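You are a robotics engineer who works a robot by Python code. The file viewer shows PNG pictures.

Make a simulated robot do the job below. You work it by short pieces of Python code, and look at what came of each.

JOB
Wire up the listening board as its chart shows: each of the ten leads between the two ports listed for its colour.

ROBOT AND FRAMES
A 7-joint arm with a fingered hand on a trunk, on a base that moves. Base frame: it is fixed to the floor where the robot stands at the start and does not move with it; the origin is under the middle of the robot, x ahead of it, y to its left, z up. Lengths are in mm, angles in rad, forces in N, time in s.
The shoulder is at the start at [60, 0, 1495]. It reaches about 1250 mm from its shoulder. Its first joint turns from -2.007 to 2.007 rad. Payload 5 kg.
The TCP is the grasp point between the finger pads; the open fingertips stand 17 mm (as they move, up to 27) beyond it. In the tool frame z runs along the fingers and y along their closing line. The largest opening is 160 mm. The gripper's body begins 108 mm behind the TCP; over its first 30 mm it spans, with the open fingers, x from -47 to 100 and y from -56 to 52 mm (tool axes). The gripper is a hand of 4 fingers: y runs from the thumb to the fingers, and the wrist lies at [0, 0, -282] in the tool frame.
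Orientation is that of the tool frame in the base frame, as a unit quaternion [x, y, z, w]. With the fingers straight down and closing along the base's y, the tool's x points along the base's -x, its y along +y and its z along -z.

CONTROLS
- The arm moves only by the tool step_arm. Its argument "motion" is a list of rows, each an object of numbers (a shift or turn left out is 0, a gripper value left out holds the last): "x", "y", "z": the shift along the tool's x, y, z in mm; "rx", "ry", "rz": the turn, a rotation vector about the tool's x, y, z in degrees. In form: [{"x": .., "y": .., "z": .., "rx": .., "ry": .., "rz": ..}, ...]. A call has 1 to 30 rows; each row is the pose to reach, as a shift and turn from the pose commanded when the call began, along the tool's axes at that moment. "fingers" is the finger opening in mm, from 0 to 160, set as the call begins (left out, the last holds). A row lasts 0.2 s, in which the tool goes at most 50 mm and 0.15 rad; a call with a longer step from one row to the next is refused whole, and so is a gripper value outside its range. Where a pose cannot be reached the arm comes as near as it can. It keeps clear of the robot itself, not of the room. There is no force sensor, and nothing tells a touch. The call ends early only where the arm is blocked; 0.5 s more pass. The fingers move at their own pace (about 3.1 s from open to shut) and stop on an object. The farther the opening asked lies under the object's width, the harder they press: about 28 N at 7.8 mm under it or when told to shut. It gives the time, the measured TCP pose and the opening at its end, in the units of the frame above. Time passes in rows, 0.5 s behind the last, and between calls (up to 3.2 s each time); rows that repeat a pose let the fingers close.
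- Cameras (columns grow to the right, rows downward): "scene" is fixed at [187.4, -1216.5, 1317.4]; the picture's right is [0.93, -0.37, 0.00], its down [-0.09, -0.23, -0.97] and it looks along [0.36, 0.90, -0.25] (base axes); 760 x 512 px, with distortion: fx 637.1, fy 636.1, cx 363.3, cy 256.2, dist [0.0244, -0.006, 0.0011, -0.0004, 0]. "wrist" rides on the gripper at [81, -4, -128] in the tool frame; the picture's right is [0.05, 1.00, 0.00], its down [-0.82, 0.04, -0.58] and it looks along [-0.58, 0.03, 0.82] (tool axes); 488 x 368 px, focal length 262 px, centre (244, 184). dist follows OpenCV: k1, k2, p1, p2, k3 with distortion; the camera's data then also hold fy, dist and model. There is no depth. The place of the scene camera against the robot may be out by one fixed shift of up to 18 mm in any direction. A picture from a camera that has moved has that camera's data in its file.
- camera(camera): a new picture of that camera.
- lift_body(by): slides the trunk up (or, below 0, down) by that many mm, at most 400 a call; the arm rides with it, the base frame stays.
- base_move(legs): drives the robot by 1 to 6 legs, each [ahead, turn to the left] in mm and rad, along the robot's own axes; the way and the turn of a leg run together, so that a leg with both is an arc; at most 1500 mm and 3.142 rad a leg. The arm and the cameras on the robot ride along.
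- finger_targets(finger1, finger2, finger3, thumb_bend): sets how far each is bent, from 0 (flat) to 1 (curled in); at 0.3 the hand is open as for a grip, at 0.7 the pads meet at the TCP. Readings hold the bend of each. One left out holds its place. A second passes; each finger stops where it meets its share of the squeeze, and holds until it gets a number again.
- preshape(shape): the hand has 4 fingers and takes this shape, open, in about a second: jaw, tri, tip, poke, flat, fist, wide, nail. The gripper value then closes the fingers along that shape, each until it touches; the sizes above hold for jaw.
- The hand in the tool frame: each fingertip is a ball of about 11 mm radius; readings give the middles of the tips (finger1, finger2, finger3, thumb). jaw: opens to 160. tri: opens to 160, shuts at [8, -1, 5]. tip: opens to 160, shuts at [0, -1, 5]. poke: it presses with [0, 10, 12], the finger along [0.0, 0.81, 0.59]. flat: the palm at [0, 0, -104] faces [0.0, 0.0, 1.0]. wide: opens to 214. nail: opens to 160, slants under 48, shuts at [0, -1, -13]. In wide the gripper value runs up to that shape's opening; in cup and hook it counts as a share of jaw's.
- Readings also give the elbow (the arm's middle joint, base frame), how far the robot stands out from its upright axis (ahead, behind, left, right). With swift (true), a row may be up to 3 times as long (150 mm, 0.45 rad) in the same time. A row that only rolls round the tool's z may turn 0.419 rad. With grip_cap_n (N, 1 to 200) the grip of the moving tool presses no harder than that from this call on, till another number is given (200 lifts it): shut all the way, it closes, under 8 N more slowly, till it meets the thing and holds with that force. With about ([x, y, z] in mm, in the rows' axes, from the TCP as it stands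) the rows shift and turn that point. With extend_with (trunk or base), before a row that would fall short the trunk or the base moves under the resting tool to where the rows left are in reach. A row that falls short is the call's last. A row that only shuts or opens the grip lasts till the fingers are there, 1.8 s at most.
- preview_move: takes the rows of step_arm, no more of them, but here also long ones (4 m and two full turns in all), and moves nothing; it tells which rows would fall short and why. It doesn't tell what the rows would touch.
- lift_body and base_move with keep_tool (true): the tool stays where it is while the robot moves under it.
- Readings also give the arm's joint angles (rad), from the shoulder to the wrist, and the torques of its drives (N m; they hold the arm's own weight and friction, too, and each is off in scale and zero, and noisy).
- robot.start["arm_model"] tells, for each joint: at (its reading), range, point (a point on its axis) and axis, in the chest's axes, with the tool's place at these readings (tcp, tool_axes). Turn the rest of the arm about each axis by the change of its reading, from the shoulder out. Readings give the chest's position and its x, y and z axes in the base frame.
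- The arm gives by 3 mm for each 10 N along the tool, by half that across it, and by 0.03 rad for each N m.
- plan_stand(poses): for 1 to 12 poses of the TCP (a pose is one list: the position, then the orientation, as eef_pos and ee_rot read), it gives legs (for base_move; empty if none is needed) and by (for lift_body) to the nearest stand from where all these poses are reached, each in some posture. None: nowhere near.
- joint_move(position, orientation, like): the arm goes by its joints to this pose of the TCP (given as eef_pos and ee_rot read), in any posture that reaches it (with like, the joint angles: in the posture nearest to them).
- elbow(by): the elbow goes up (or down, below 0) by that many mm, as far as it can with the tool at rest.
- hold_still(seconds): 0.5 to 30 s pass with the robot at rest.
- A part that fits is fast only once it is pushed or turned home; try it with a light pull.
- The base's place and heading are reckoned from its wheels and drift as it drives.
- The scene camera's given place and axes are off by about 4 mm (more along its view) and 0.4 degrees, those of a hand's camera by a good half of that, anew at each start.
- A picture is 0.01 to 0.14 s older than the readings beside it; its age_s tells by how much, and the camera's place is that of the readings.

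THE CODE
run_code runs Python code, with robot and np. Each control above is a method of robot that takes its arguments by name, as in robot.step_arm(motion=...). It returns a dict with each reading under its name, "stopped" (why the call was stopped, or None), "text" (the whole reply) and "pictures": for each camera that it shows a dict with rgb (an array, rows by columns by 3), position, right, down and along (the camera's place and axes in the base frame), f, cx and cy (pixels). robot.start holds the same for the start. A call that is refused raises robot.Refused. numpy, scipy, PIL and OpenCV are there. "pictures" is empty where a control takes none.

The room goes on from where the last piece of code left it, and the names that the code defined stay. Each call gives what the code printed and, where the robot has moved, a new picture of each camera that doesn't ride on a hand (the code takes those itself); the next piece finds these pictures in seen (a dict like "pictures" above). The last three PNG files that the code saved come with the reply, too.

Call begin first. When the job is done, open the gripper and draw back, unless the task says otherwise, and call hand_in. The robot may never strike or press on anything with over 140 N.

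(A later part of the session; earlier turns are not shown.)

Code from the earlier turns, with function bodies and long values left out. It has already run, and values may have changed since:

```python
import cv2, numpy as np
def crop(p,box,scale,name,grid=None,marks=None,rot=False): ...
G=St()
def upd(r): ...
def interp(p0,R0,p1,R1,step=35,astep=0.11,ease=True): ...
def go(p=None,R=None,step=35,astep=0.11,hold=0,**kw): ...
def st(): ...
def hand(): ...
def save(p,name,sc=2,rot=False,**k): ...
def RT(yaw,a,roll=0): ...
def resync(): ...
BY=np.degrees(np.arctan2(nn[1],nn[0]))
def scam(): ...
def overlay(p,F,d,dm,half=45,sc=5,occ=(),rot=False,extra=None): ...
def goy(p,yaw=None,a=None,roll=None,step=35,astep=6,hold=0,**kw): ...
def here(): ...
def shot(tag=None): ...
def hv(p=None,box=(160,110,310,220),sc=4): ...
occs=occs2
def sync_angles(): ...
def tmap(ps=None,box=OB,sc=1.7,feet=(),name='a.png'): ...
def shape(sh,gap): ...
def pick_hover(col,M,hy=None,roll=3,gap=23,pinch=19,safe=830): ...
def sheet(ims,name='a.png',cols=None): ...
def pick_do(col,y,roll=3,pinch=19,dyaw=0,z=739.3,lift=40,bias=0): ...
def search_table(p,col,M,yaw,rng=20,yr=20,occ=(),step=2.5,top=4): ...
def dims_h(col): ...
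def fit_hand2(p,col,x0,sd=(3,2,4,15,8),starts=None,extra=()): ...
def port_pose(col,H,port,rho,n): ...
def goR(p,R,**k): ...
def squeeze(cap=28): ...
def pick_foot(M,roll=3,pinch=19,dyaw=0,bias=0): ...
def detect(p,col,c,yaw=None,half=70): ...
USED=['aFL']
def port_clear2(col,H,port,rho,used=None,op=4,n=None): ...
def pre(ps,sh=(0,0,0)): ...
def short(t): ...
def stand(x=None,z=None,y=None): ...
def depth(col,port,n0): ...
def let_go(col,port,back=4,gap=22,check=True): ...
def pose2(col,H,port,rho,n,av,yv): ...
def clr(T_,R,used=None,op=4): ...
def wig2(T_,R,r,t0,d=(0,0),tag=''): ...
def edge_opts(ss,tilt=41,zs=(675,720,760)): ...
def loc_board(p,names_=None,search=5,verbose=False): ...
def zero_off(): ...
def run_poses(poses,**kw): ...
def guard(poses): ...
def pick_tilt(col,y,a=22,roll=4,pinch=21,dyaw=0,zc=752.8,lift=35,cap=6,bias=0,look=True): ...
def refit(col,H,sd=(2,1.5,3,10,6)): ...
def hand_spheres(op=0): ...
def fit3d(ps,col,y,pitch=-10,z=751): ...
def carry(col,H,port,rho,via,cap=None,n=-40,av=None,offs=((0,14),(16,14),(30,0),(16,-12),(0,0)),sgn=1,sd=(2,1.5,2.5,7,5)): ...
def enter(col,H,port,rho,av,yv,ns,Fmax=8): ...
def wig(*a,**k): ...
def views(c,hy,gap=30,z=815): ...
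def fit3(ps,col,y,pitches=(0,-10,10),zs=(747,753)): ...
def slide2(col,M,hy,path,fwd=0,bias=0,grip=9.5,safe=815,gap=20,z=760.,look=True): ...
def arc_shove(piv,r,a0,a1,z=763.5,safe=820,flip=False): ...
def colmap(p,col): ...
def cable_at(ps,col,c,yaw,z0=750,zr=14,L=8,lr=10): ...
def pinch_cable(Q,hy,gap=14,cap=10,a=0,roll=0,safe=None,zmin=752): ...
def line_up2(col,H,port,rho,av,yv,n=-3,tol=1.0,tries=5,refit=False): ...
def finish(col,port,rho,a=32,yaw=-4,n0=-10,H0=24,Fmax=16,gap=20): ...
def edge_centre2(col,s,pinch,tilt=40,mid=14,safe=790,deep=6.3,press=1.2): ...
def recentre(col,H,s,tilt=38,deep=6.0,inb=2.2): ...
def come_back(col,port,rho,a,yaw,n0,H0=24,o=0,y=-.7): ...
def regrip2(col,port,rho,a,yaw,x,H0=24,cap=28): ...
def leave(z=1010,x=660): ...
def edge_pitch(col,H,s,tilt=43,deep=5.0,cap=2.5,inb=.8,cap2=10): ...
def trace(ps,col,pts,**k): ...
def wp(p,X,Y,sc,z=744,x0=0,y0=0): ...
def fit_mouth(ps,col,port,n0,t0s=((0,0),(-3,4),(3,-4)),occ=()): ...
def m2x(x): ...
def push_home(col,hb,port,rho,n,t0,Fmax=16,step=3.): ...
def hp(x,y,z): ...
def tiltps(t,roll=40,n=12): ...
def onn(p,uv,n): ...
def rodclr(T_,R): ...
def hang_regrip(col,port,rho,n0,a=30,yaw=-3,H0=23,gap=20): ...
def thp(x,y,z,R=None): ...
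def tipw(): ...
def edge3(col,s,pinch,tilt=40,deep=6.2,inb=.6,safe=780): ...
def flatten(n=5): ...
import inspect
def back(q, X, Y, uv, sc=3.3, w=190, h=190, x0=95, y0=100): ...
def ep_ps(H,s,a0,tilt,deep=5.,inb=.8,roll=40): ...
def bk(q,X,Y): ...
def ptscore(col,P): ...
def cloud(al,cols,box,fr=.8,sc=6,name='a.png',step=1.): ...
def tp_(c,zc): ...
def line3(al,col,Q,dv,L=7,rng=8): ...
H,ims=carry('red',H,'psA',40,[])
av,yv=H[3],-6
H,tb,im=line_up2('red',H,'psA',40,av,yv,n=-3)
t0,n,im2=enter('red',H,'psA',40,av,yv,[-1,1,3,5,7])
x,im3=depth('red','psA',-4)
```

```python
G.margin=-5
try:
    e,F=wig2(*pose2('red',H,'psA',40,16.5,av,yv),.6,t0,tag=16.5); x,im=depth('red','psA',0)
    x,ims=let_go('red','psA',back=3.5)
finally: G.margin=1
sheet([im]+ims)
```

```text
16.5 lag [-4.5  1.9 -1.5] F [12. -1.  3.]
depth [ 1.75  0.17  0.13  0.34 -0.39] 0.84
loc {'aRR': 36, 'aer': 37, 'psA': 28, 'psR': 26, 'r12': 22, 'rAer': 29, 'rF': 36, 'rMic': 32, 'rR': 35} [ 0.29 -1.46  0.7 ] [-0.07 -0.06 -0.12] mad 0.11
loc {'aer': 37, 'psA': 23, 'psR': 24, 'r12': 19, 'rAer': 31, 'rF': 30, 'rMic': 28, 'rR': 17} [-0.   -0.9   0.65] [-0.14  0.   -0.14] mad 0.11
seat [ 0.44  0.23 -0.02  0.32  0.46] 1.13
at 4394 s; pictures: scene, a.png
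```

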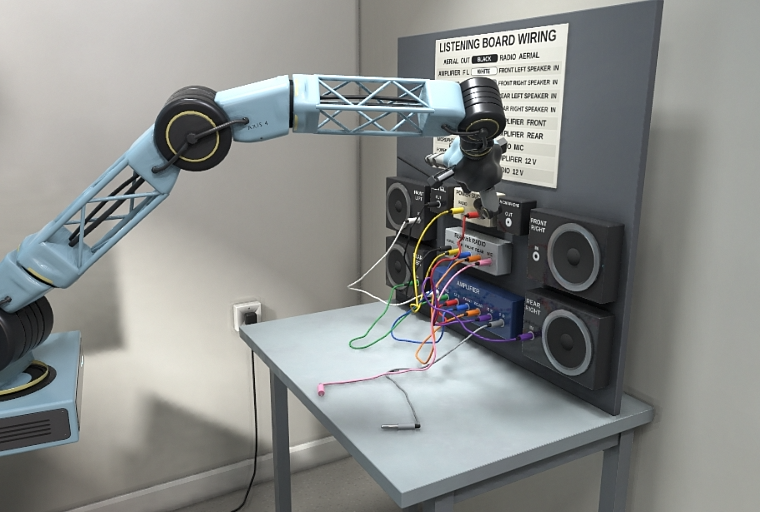

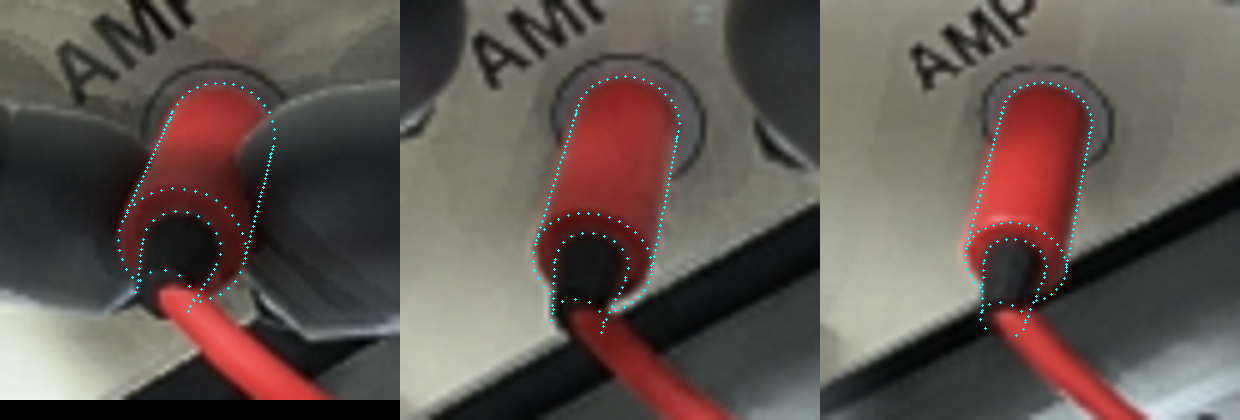

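```python
USED.append('psA'); leave(z=1090,x=640)
goy([620,-180,1000],BY,25,0,step=25,hold=2); q=shot(); stand(z=800)
goy([600,-200,900],-120,0,0,step=25); shape('nail',50); G.mode='nail'; stand(z=720)
goy([580,-270,870],-200,0,0,step=20,hold=2); p=shot()
G1,s,m=search_table(p,'grey',(622,-289),154,rng=14,yr=20,occ=occs(p)); print(G1,s)
sheet([save(q,None,1.7,rot=True),save(p,None,1.3,rot=True),overlay(p,*m,half=55,sc=3.6,rot=True)])
```

```text
trunk kept to [0.9 0.8 1.3] [-0.36  0.11 -0.08] [-89.4, 3.6, 0.0] 802.2 None
trunk kept to [-0.5  0.2  0.3] [-0.39  0.44 -0.1 ] [-89.4, 3.6, 0.0] 721.4 None
[ 622.34 -285.12  159.1 ] 0.9621028295362551
at 4415 s; pictures: scene, a.png
```

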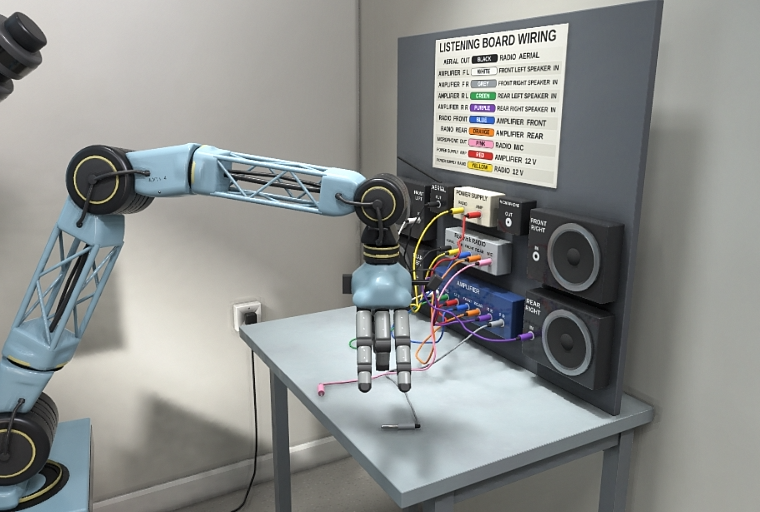

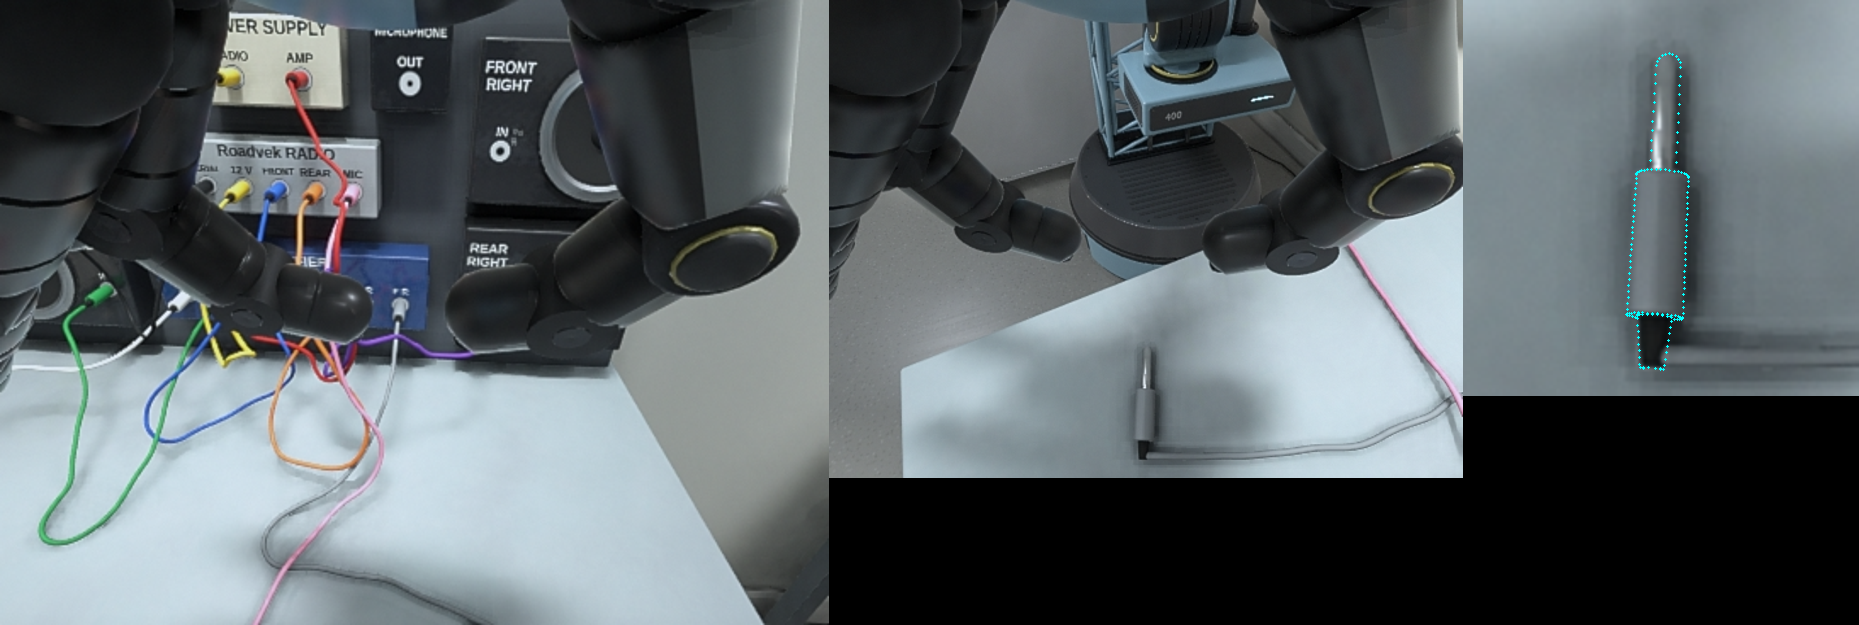

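```python
G1[2]-=360
y,s,im,p=pick_hover('grey',G1,pinch=20); assert s>.6 and np.linalg.norm(y[:2]-G1[:2])<5
h,s,im2=pick_do('grey',y,pinch=20)
sheet([im,im2])
```

```text
hover grey [ 621.6  -284.5  -199.57] 0.93 moved [-0.74  0.63]
down [-1.27 -0.72  1.4 ] [ -0.74 -34.11  -2.69 -19.26  -0.52  -0.19   0.11]
nail gap 3.1 bend [0.27, 0.74, 0.26, 0.59] tips [[29.5, 95.5, 3.8], [0.3, 10.7, -11.1], [-29.8, 94.4, 4.4], [-0.3, -17.2, -13.9]]
inhand [-7.32 -2.12  0.63 -1.71 -0.07] 1.32
at 4429 s; pictures: scene, a.png
```

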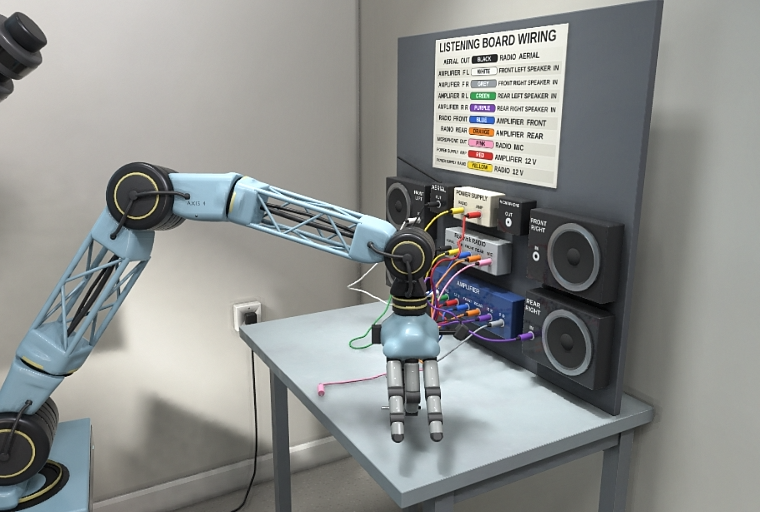

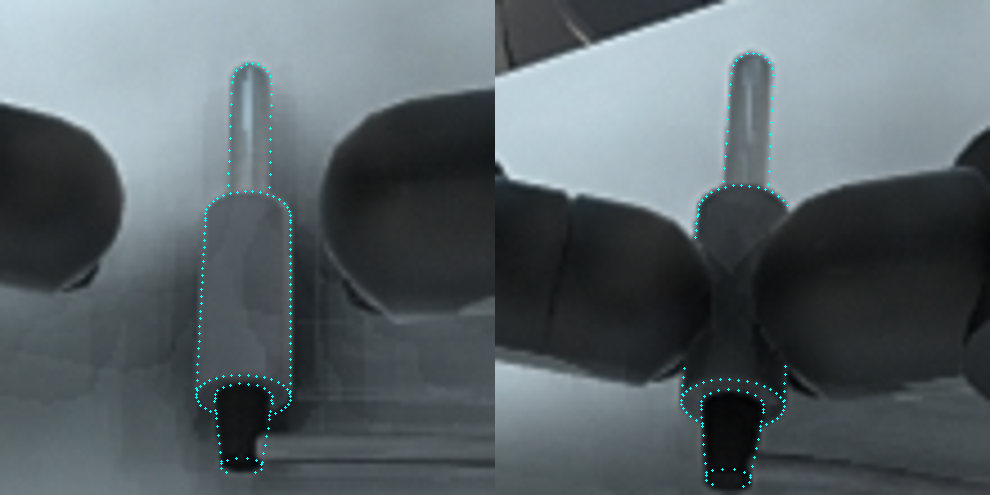

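```python
goy([570,-320,800],-160,0,3,step=8,astep=4); goy([540,-320,800],-100,0,10,step=8,astep=5,hold=1); stand(z=682)
edge_opts([-230,-250,-270,-290],zs=(682,700))
sheet([save(shot(),None,1.3,rot=True),crop(scam(),(300,290,540,480),2.5,None)])
```

```text
trunk kept to [0.7 0.8 0.1] [-0.23  0.24 -0.21] [-89.4, 3.6, 0.0] 682.4 None
682 [(-230, 'ok'), (-250, 'ok'), (-270, '17,18,19P'), (-290, '18,19P')]
700 [(-230, '17,18,19P'), (-250, '17,18,19P'), (-270, '17,18,19P'), (-290, 'ok')]
at 4435 s; pictures: scene, a.png
```

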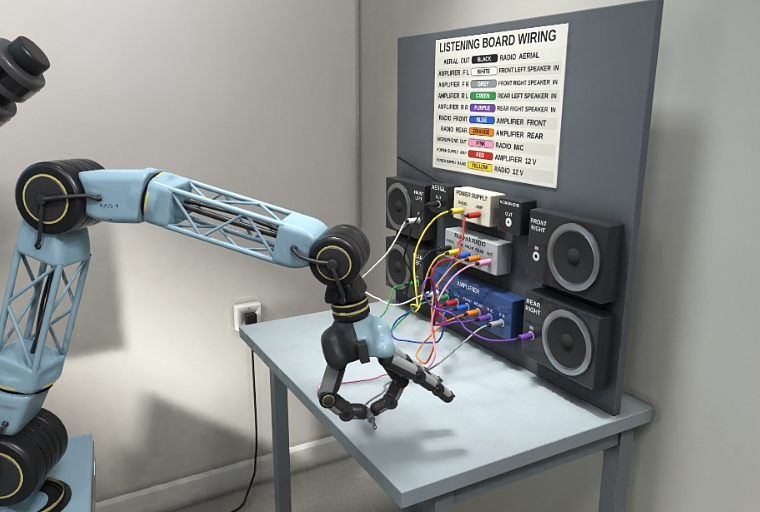

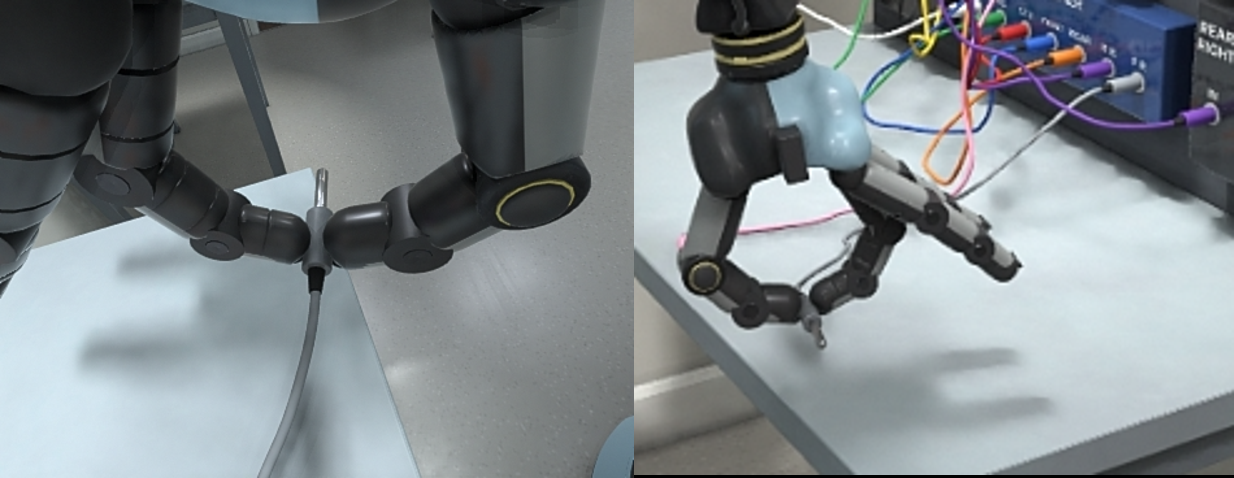

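```python
H,ims=edge3('grey',-238,22,tilt=41); hand(); sheet(ims)
```

```text
edge scan [ 0.8 -0.6 -4.2 -4.  -1.4  0.6 -0.2 -0.4  0.4]
press -3.2
eased -1.0 11.9
!! stopped stopped in row 8: the arm was blocked; the commanded pose is now the measured one err [-2.5   0.41 -1.16] 0.259
t: 4444.9
eef_pos: [522.1, -293.2, 736.8]
ee_rot: [0.668, 0.632, 0.104, 0.378]
finger_gap: 10.6
shape: nail
bend: [0.01, 0.72, 0.01, 0.56]
fingertips: [[29.6, 125.0, -15.1], [0.2, 15.5, -10.6], [-29.5, 126.9, -17.0], [-0.5, -21.4, -14.7]]
joint angles: [0.571, -0.024, 0.103, 2.26, -0.496, 0.115, 0.059]
joint torques: [-0.73, -15.73, 1.07, -18.77, -0.25, -1.41, 0.32]
elbow: [-0.1, -12.1, 1182.8]
joints allow a turn about the tool's z of: [0.349, -3.142]
trunk travel left (down, up): [-37.0, 953.0]
robot x, y, heading: [-89.4, 3.6, 0.0]
stands out: [715.0, 310.0, 350.0, 350.0]
chest position: [-86.7, 1.1, 682.4]
chest axes: [[1.0, 0.002, 0.0], [-0.002, 1.0, 0.0], [0.0, 0.0, 1.0]]
stopped in row 8: the arm was blocked; the commanded pose is now the measured one
Traceback (most recent call last):
  File "code412", line 1, in <module>
    H,ims=edge3('grey',-238,22,tilt=41); hand(); sheet(ims)
          ~~~~~^^^^^^^^^^^^^^^^^^^^^^^^
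  File "code301", line 11, in edge3
    if pre(ps)=='ok': _run(ps); G.a,G.roll=tilt,roll; break
                      ~~~~^^^^
  File "code3", line 36, in run_poses
    raise RuntimeError('move fell short')
RuntimeError: move fell short
at 4445 s; pictures: scene
```

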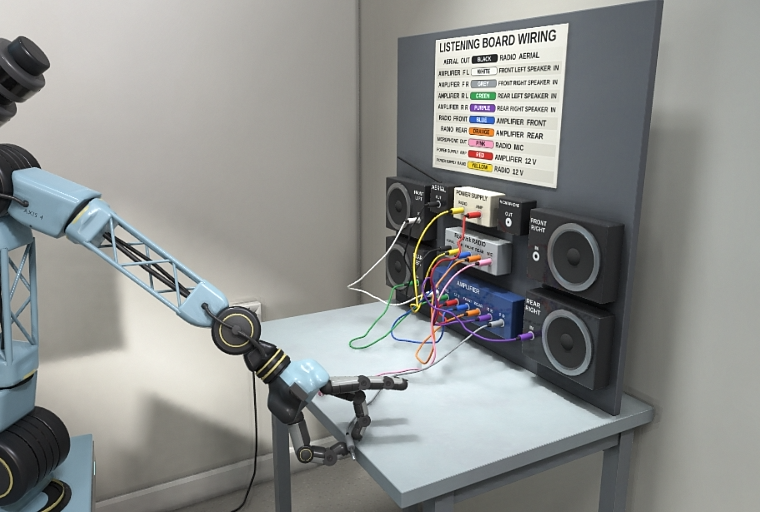

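```python
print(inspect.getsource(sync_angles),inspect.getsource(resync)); i0=hv(box=(170,110,310,240),sc=3.4); i1=crop(scam(),(200,300,420,500),2.2,None)
G.off=np.zeros(3); sync_angles(); print(G.yaw,G.a,G.roll)
go(fingers=0,grip_cap_n=8,hold=4); print(G.last['finger_gap']); i2=hv(box=(170,110,310,240),sc=3.4)
sheet([i0,i1,i2])
```

```text
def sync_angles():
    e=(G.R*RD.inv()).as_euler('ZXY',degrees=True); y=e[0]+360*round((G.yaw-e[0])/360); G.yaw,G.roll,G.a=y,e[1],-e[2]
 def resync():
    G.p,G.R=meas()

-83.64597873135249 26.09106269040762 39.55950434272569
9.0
at 4447 s; pictures: scene, a.png
```

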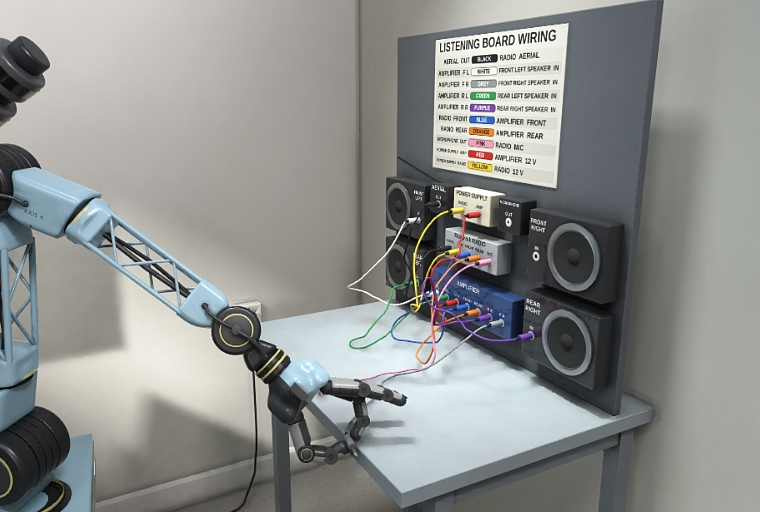

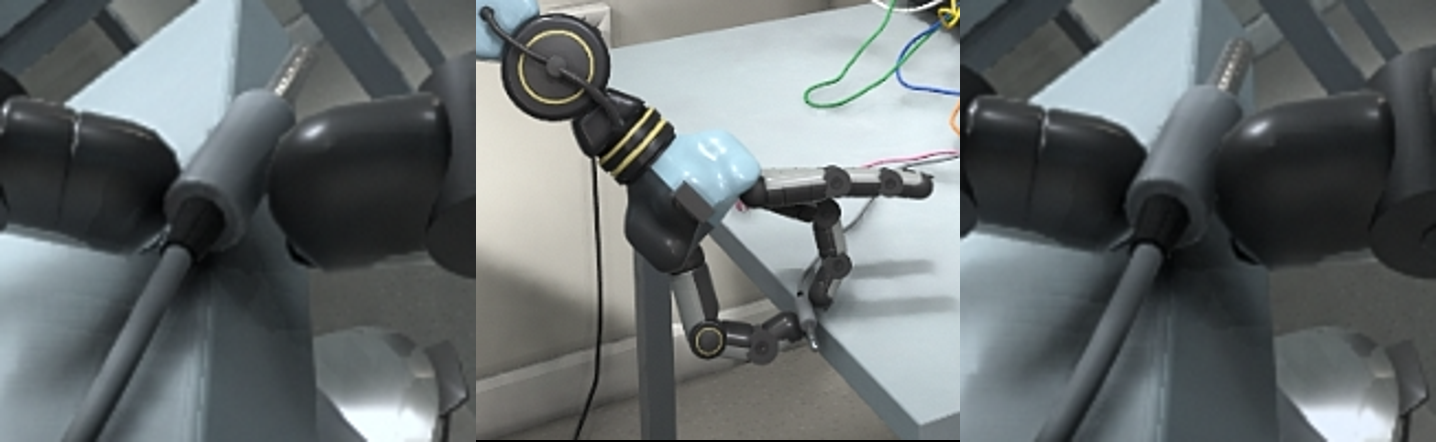

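```python
zt=RT(G.yaw,0,40).apply([0,0,1]); goy(G.p-zt*14,a=24,roll=36,step=5,astep=2); goy(G.p+[0,0,35],a=22,roll=28,step=8,astep=2); flatten(); st()
p=shot(); G.tips=p['tips']; H,s_,m=fit_hand2(p,'grey',[22,-1.2,0,20,-8],sd=(3,2,3,12,8))
for yv in (H[4],-6,-4): print(yv,[(rho,clr(*pose2('grey',H,'sFR',rho,30,H[3],yv))) for rho in (20,30,40,50)])
sheet([overlay(p,*m,half=50,sc=4.4,occ=occs(p),rot=True)])
```

```text
t 4451.8 pos [ 513.7 -294.5  783. ] err [-0.68  2.09 -0.04] rerr(deg) [ 0.09 -0.2  -0.07] gap 124.1 q [0.489, -0.037, 0.023, 2.073, -0.155, 0.503, -0.365]
inhand [ 21.39  -0.79   0.33  18.27 -10.93] 1.2 | alt [(np.float64(1.02), [22.1, -0.2, 1.6, 23.6, -8.2])]
-10.926546683864322 [(20, (-5.4, 0, 46.2)), (30, (-3.0, 0, 61.0)), (40, (-4.1, 4, 74.0)), (50, (-9.4, 4, 91.5))]
-6 [(20, (-3.5, 3, 42.9)), (30, (-3.6, 3, 53.9)), (40, (-3.6, 3, 69.1)), (50, (-8.7, 4, 88.8))]
-4 [(20, (-7.7, 3, 41.8)), (30, (-8.2, 3, 51.3)), (40, (-8.2, 3, 67.4)), (50, (-8.3, 4, 87.9))]
at 4452 s; pictures: scene, a.png
```

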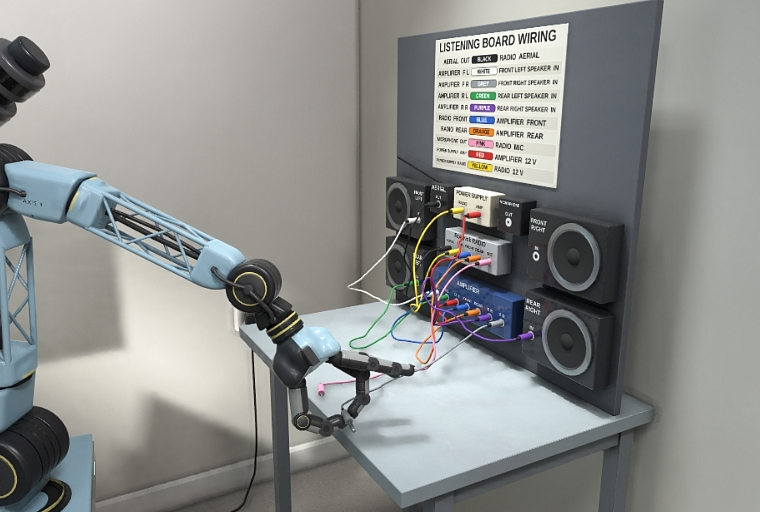

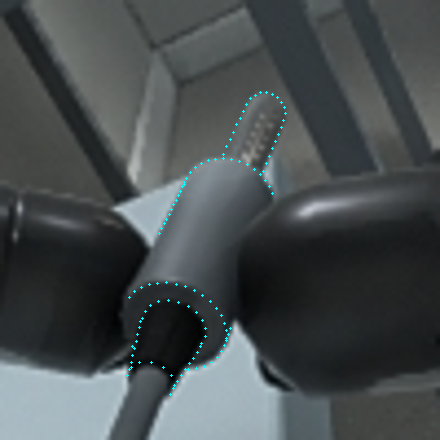

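```python
goy(here()+[40,0,30],a=20,roll=15,step=12,astep=5); squeeze(20)
goy([620,-290,880],-45,20,10,step=10,astep=5); stand(z=820)
goy([720,-260,970],0,20,22,step=10,astep=5); stand(x=-25,z=900); print(G.last['robot x, y, heading'],G.last['chest position'])
go(fingers=0,grip_cap_n=22,hold=3); flatten(); hand()
H,s_,m=fit_hand2(shot(),'grey',H,sd=(2,1.5,2,8,6))
sheet([save(shot(),None,1.4,rot=True),crop(scam(),(290,170,600,440),2.0,None)])
```

```text
gap 7.7
fingers gap 132.2 bend [0.0, 0.74, 0.0, 0.58] tips [[30.4, 126.6, -17.0], [0.0, 13.1, -13.0], [-30.1, 125.8, -16.0], [0.2, -16.8, -14.3]]
trunk kept to [ 1.   0.8 -1.9] [0.11 0.04 0.08] [-89.4, 3.6, 0.0] 820.4 None
trunk kept to [ 0.6 -0.9  0.2] [ 0.02  0.07 -0.08] [-89.4, 3.6, 0.0] 898.8 None
base kept to [-0.2  0.5 -0.4] [-0.05  0.01 -0.35] [-77.1, 1.8, 0.003] 897.8 None
[-77.1, 1.8, 0.003] [-75.7, 0.6, 897.8]
fingers gap 130.5 bend [0.01, 0.74, 0.0, 0.59] tips [[29.9, 125.2, -14.4], [0.0, 12.5, -11.8], [-30.1, 124.6, -14.5], [0.2, -16.8, -14.3]]
inhand [20.88 -0.46  0.11 16.83 -6.23] 1.03 | alt [(np.float64(0.84), [21.5, -0.7, -1.2, 9.7, -7.6])]
at 4470 s; pictures: scene, a.png
```

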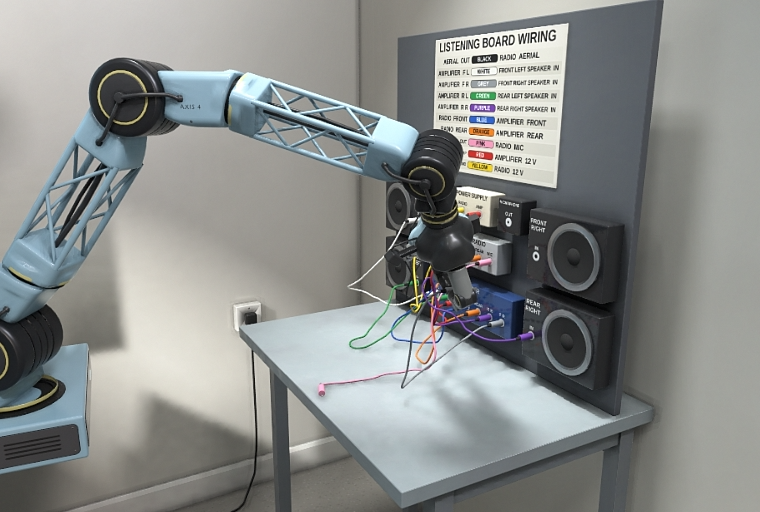

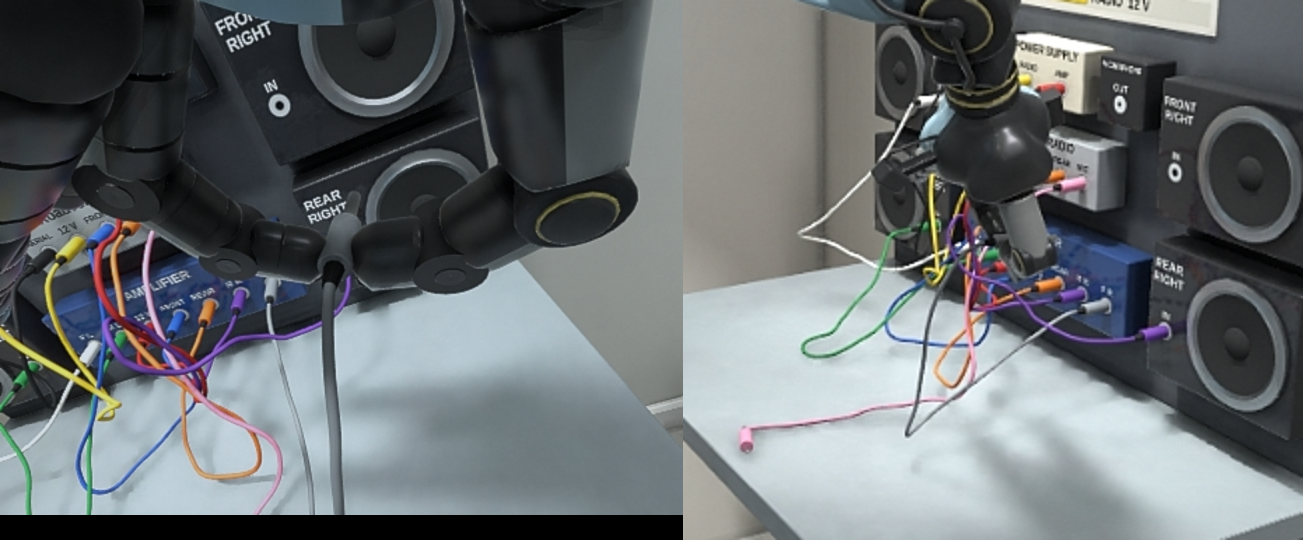

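```python
def reach(col,H,port,rho,av,yv,sh=(0,0,0),hb=None):
    T0,R0=pose2(col,H,port,rho,-75,av,yv); ps=interp(G.p,G.R,T0-G.off,R0)
    ps+=[(pose2(col,H,port,rho,n,av,yv)[0]-G.off,R0) for n in (-40,-10,10,25)]
    if hb is not None:
        T1,R1_=port_pose(col,np.array(hb),port,rho,dims_h(col)['Lp']+8); ps+=interp(ps[-1][0],ps[-1][1],T1-G.off,R1_)
    return short(pre(ps,sh))
for dx in (0,30,60):
    print(dx,[(rho,reach('grey',H,'sFR',rho,H[3],-7,(-dx,0,0),[24,-.7,0,33,-6])) for rho in (20,30,40)])
for rho in (20,30,40): print(rho,[clr(*pose2('grey',H,'sFR',rho,n,H[3],-7)) for n in (10,18,24)],port_clear2('grey',np.array([24,-.7,0,33,-6]),'sFR',rho))
```

```text
0 [(20, '7S'), (30, '7,8,9S'), (40, '6,7,8,9S')]
30 [(20, 'ok'), (30, 'ok'), (40, '8S')]
60 [(20, 'ok'), (30, 'ok'), (40, 'ok')]
20 [(16.8, 0, 47.2), (8.8, 0, 47.2), (2.8, 0, 47.2)] (2.9, 0, 50.0, 3)
30 [(14.9, 4, 60.1), (8.7, 4, 59.4), (3.4, 3, 59.3)] (3.8, 3, 53.6, 2)
40 [(10.9, 4, 73.6), (3.0, 4, 73.0), (-2.8, 4, 73.0)] (3.8, 3, 65.4, 2)
at 4470 s; pictures: scene
```

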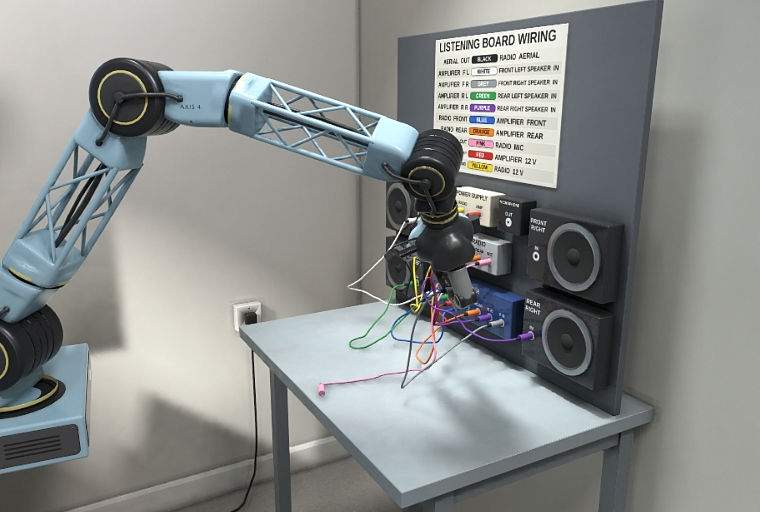

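```python
goy([690,-260,975],step=10,hold=1)
upd(robot.base_move(legs=[[55.0,0.0]])); print(G.last['robot x, y, heading'],G.last['stopped']); resync(); G.off=np.zeros(3); sync_angles(); st()
print(reach('grey',H,'sFR',27,H[3],-7,(0,0,0),[24,-.7,0,33,-6]))
H,ims=carry('grey',H,'sFR',27,[]); hand(); print(H)
sheet(ims)
```

```text
[-20.7, 1.4, 0.001] None
t 4472.2 pos [ 744.1 -258.7  974.2] err [0. 0. 0.] rerr(deg) [0. 0. 0.] gap 130.4 q [0.496, 0.45, -0.056, 1.45, 0.571, 1.178, -2.248]
ok
t 4475.6 pos [ 848.2 -215.5 1000.8] err [0.97 0.14 0.99] rerr(deg) [ 0.31 -0.08 -0.11] gap 130.4 q [0.466, 0.716, 0.033, 0.974, 0.562, 1.468, -2.22]
inhand [21.17 -0.49  0.12 16.58 -5.78] 1.01 | alt [(np.float64(0.79), [21.7, 1.2, 1.0, 14.4, -10.5])]
fingers gap 130.4 bend [0.01, 0.74, 0.04, 0.59] tips [[29.1, 126.0, -16.3], [0.0, 12.5, -11.8], [-29.4, 121.0, -11.0], [0.2, -16.8, -14.3]]
[21.17 -0.49  0.12 16.58 -5.78]
at 4480 s; pictures: scene, a.png
```

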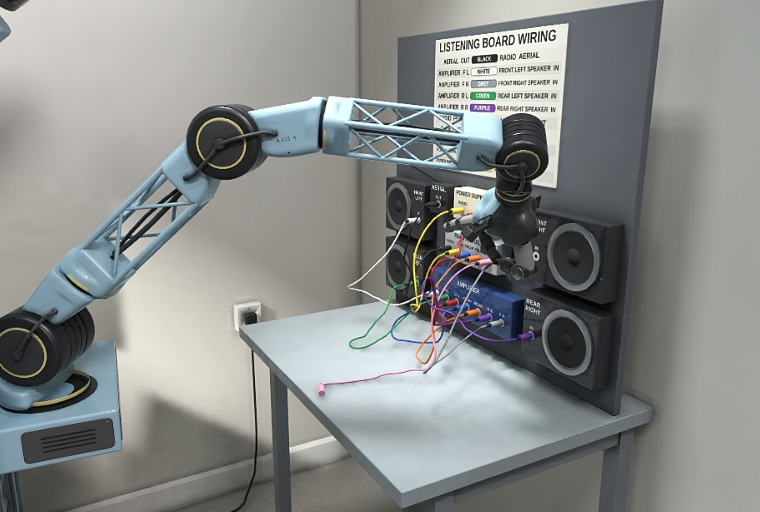

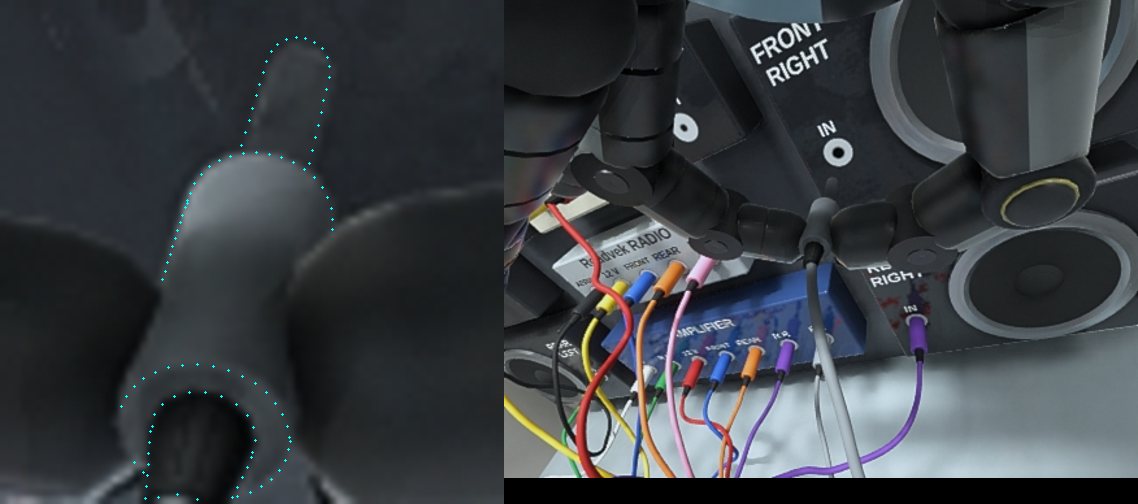

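```python
flatten(); hand(); av,yv=H[3]+1,-6.5
H,tb,im=line_up2('grey',H,'sFR',27,av,yv,n=-3)
t0,n,im2=enter('grey',H,'sFR',27,av,yv,[-1,1,3,6,9,12,15,18,21],Fmax=9)
x,im3=depth('grey','sFR',n-31)
sheet([im,im2,im3])
```

```text
fingers gap 130.4 bend [0.01, 0.74, 0.01, 0.59] tips [[29.1, 126.0, -16.3], [0.0, 12.5, -11.8], [-30.0, 123.5, -14.5], [0.2, -16.8, -14.3]]
loc {'aFR': 18, 'psA': 9, 'rMic': 31, 'rR': 28, 'sFR': 43, 'sRR': 36} [-0.21 -1.29  0.46] [ 0.02 -0.03  0.04] mad 0.09
tip n,l,u [-8.42 -1.44  1.39] dir deg [0.23 1.42] hand off [ 0.77 -1.38  1.23]
loc {'aFR': 19, 'rF': 18, 'rMic': 29, 'rR': 27, 'sFR': 44, 'sRR': 36} [-0.16 -2.09  1.33] [ 0.01 -0.1  -0.03] mad 0.14
tip n,l,u [-3.09  0.01 -0.06] dir deg [0.28 1.51] hand off [ 0.74 -1.44  0.94]
-1 lag [ 0.4  2.7 -0.8] F [ 0. -0. -0.]
1 lag [-0.6  2.1 -1.2] F [ 0. -0. -0.]
3 lag [-0.2  2.2 -0. ] F [-0. -0. -0.]
6 lag [-0.1  1.6 -0.4] F [ 0.  0. -1.]
9 lag [-0.1  2.5 -0.6] F [ 1.  1. -1.]
12 lag [-0.6  2.5 -0.6] F [ 1.  1. -0.]
15 lag [-0.3  1.7 -1.9] F [ 2.  0. -1.]
18 lag [-0.7  2.  -0.3] F [3. 0. 1.]
21 lag [-2.2  2.6  0.7] F [6. 1. 1.]
depth [-10.9    0.08   0.12   0.23   0.41] 1.12
at 4499 s; pictures: scene, a.png
```

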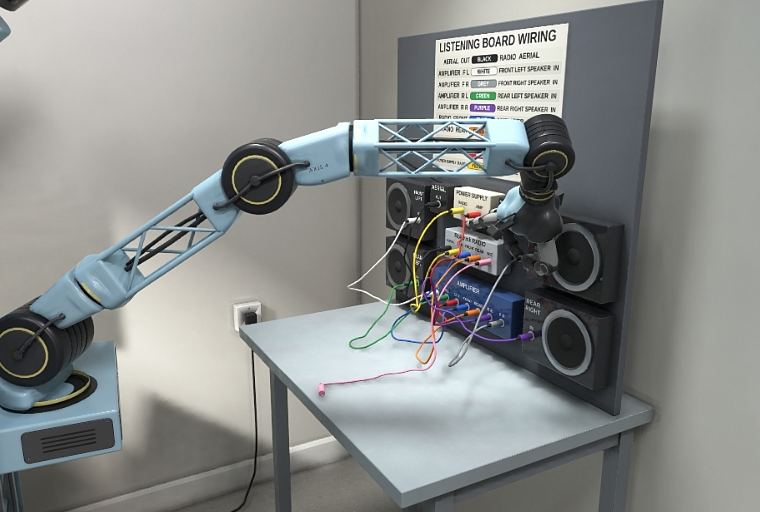

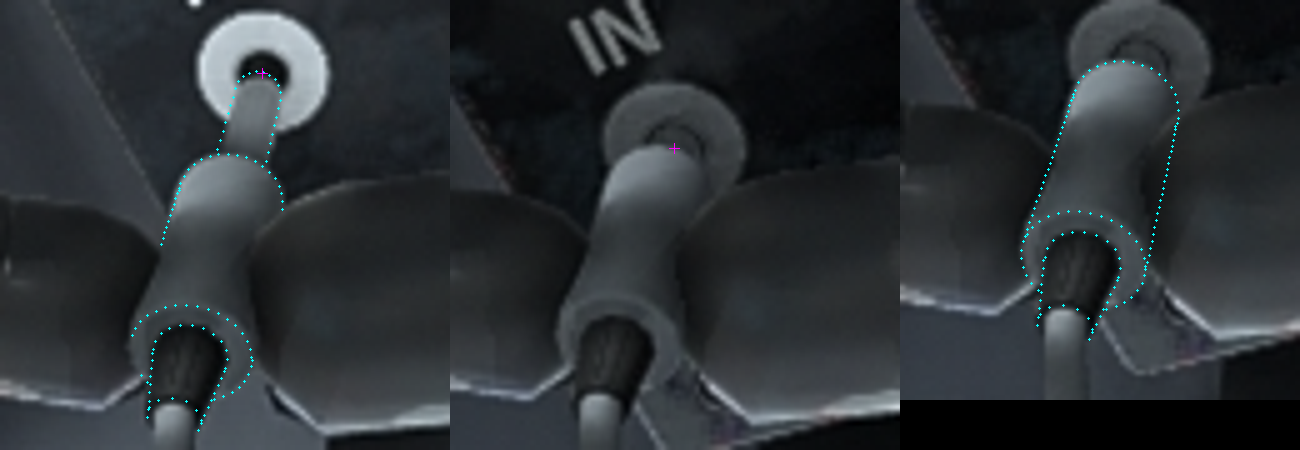

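```python
go(fingers=20,grip_cap_n=200,hold=4)
T_,R=port_pose('grey',np.array([27,-.7,-.5,33,-6]),'sFR',27,30+x[0]); goR(T_,R,step=5,astep=.05,hold=2)
x,im=depth('grey','sFR',x[0])
hb,n,t0,ims=regrip2('grey','sFR',27,33,-6,x,H0=24)
sheet([im]+ims)
```

```text
depth [-10.96  -0.16   0.22  -0.65   1.06] 1.19
clear (3.6, 0, 51.8, 2)
regrip err [-1.2  0.9 -0.2]
gap 7.3 [-2.   0.8  1.1]
at 4508 s; pictures: scene, a.png
```

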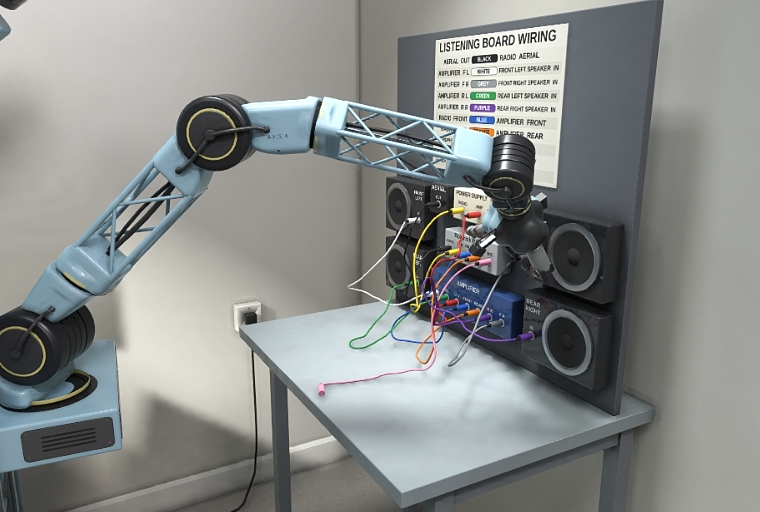

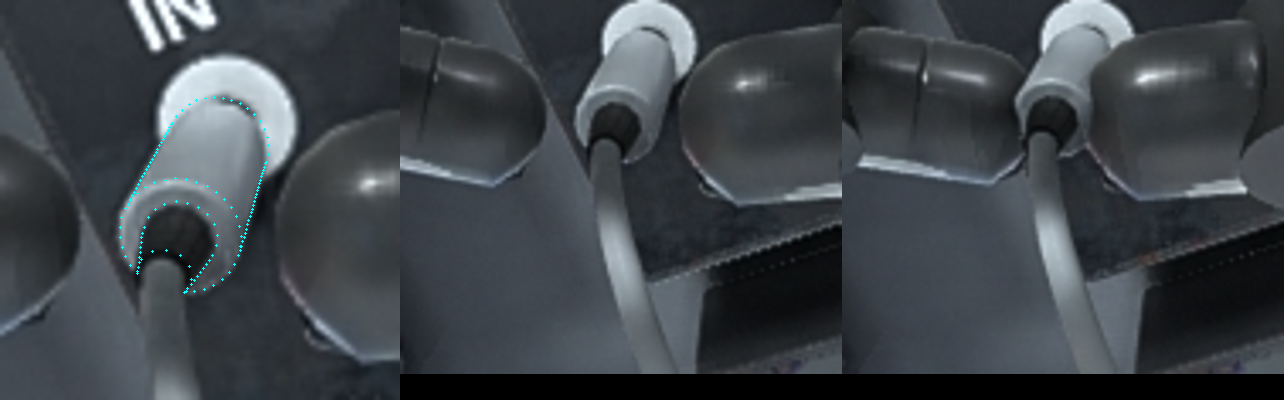

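```python
hand(); G.margin=-4
try:
    im=push_home('grey',hb,'sFR',27,n,t0,step=3,Fmax=15); x,im2=depth('grey','sFR',-1)
finally: G.margin=1
sheet([im,im2])
```

```text
fingers gap 125.2 bend [0.04, 0.74, 0.0, 0.87] tips [[29.3, 119.5, -11.0], [0.1, 12.7, -12.6], [-29.4, 124.8, -15.0], [0.4, -17.4, -14.1]]
21.4 lag [-1.6  2.6 -1.9] F [ 8. -1.  4.]
24.4 lag [-3.6  1.8 -2. ] F [13. -1.  3.]
27.4 lag [-2.3  1.7 -1.7] F [ 7. -2.  3.]
30.4 lag [-1.6  0.6 -2.2] F [ 8. -1.  2.]
32.4 lag [-2.3  2.5 -3.2] F [6. 1. 2.]
34.4 lag [-2.7  2.9 -1.4] F [12. -1.  4.]
36.4 lag [-4.3  2.9 -1.7] F [15. -1.  5.]
38.4 lag [-6.7  1.7 -2.4] F [20. -2.  4.]
depth [ 0.7   0.08  0.02 -0.03  0.24] 1.09
at 4521 s; pictures: scene, a.png
```

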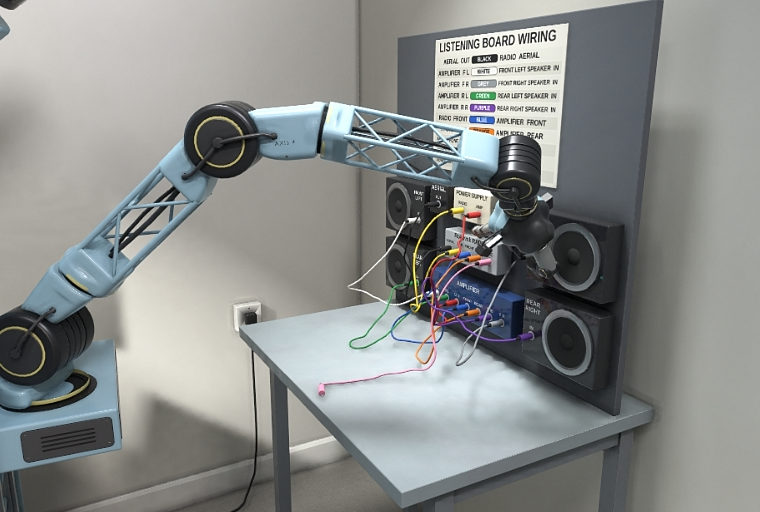

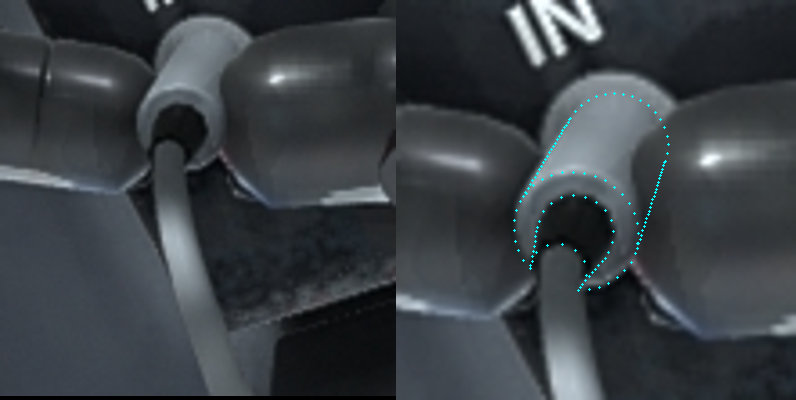

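```python
G.margin=-6
try: x,ims=let_go('grey','sFR',back=5)
finally: G.margin=1
USED.append('sFR'); leave(z=1060,x=680)
goy([660,-160,1010],BY,25,0,step=20,hold=2); q=shot()
sheet(ims+[save(q,None,1.7,rot=True)])
```

```text
loc {'mic': 22, 'psA': 31, 'rMic': 33, 'rR': 31, 'sFR': 38, 'sRR': 36} [-0.5  -2.45  1.25] [-0.1   0.01 -0.05] mad 0.13
loc {'mic': 48, 'psA': 33, 'rMic': 28, 'sFR': 39} [1.15 0.32 0.4 ] [-0.07 -0.01 -0.07] mad 0.08
seat [ 0.48 -0.01  0.12 -0.48  1.38] 1.23
at 4533 s; pictures: scene, a.png
```

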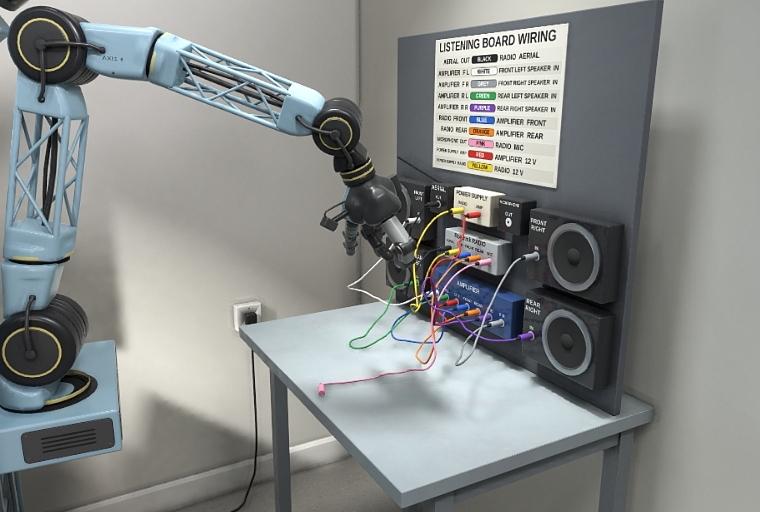

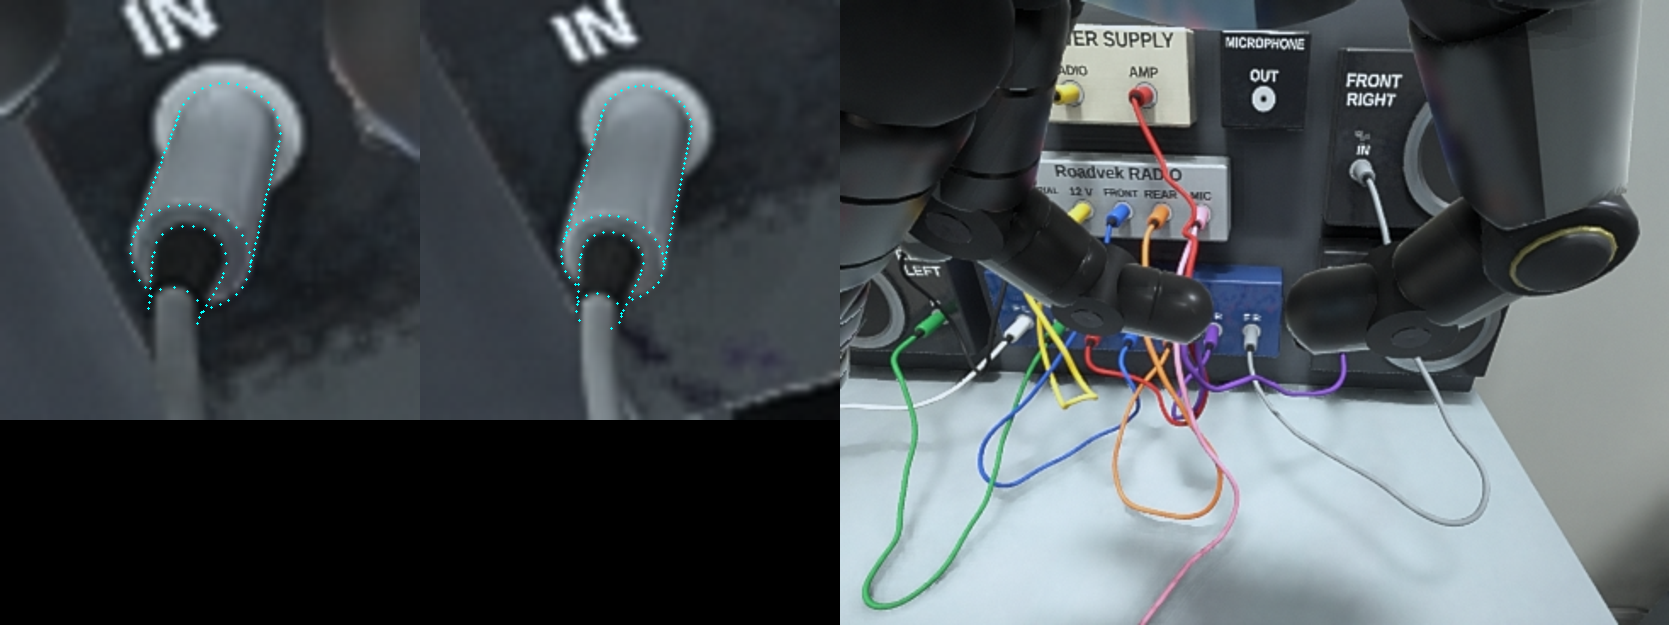

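```python
upd(robot.base_move(legs=[[-78.0,0.0]])); print(G.last['robot x, y, heading'],G.last['stopped']); resync(); G.off=np.zeros(3); sync_angles()
goy([570,-130,960],-50,5,0,step=20); stand(z=780)
goy([540,-125,870],-105,0,0,step=20); shape('nail',45); G.mode='nail'; stand(z=700); go(hold=2); p=shot()
K1,s,m=detect(p,'pink',(525,-100),-105,half=55)[0]; print(K1,s)
tmap([p],box=(460,-260,660,20),sc=3,feet=[pick_foot(K1,pinch=20)])
```

```text
[-101.2, 0.1, 0.006] None
trunk kept to [-1.1 -0.1  0.7] [ 0.03 -0.07 -0.1 ] [-100.9, 0.1, 0.006] 779.5 None
trunk kept to [-0.3  0.   0.1] [0.09 0.07 0.21] [-100.9, 0.1, 0.006] 701.3 None
[ 527.59  -93.02 -106.06] 1.1099285780147277
at 4546 s; pictures: scene, a.png
```

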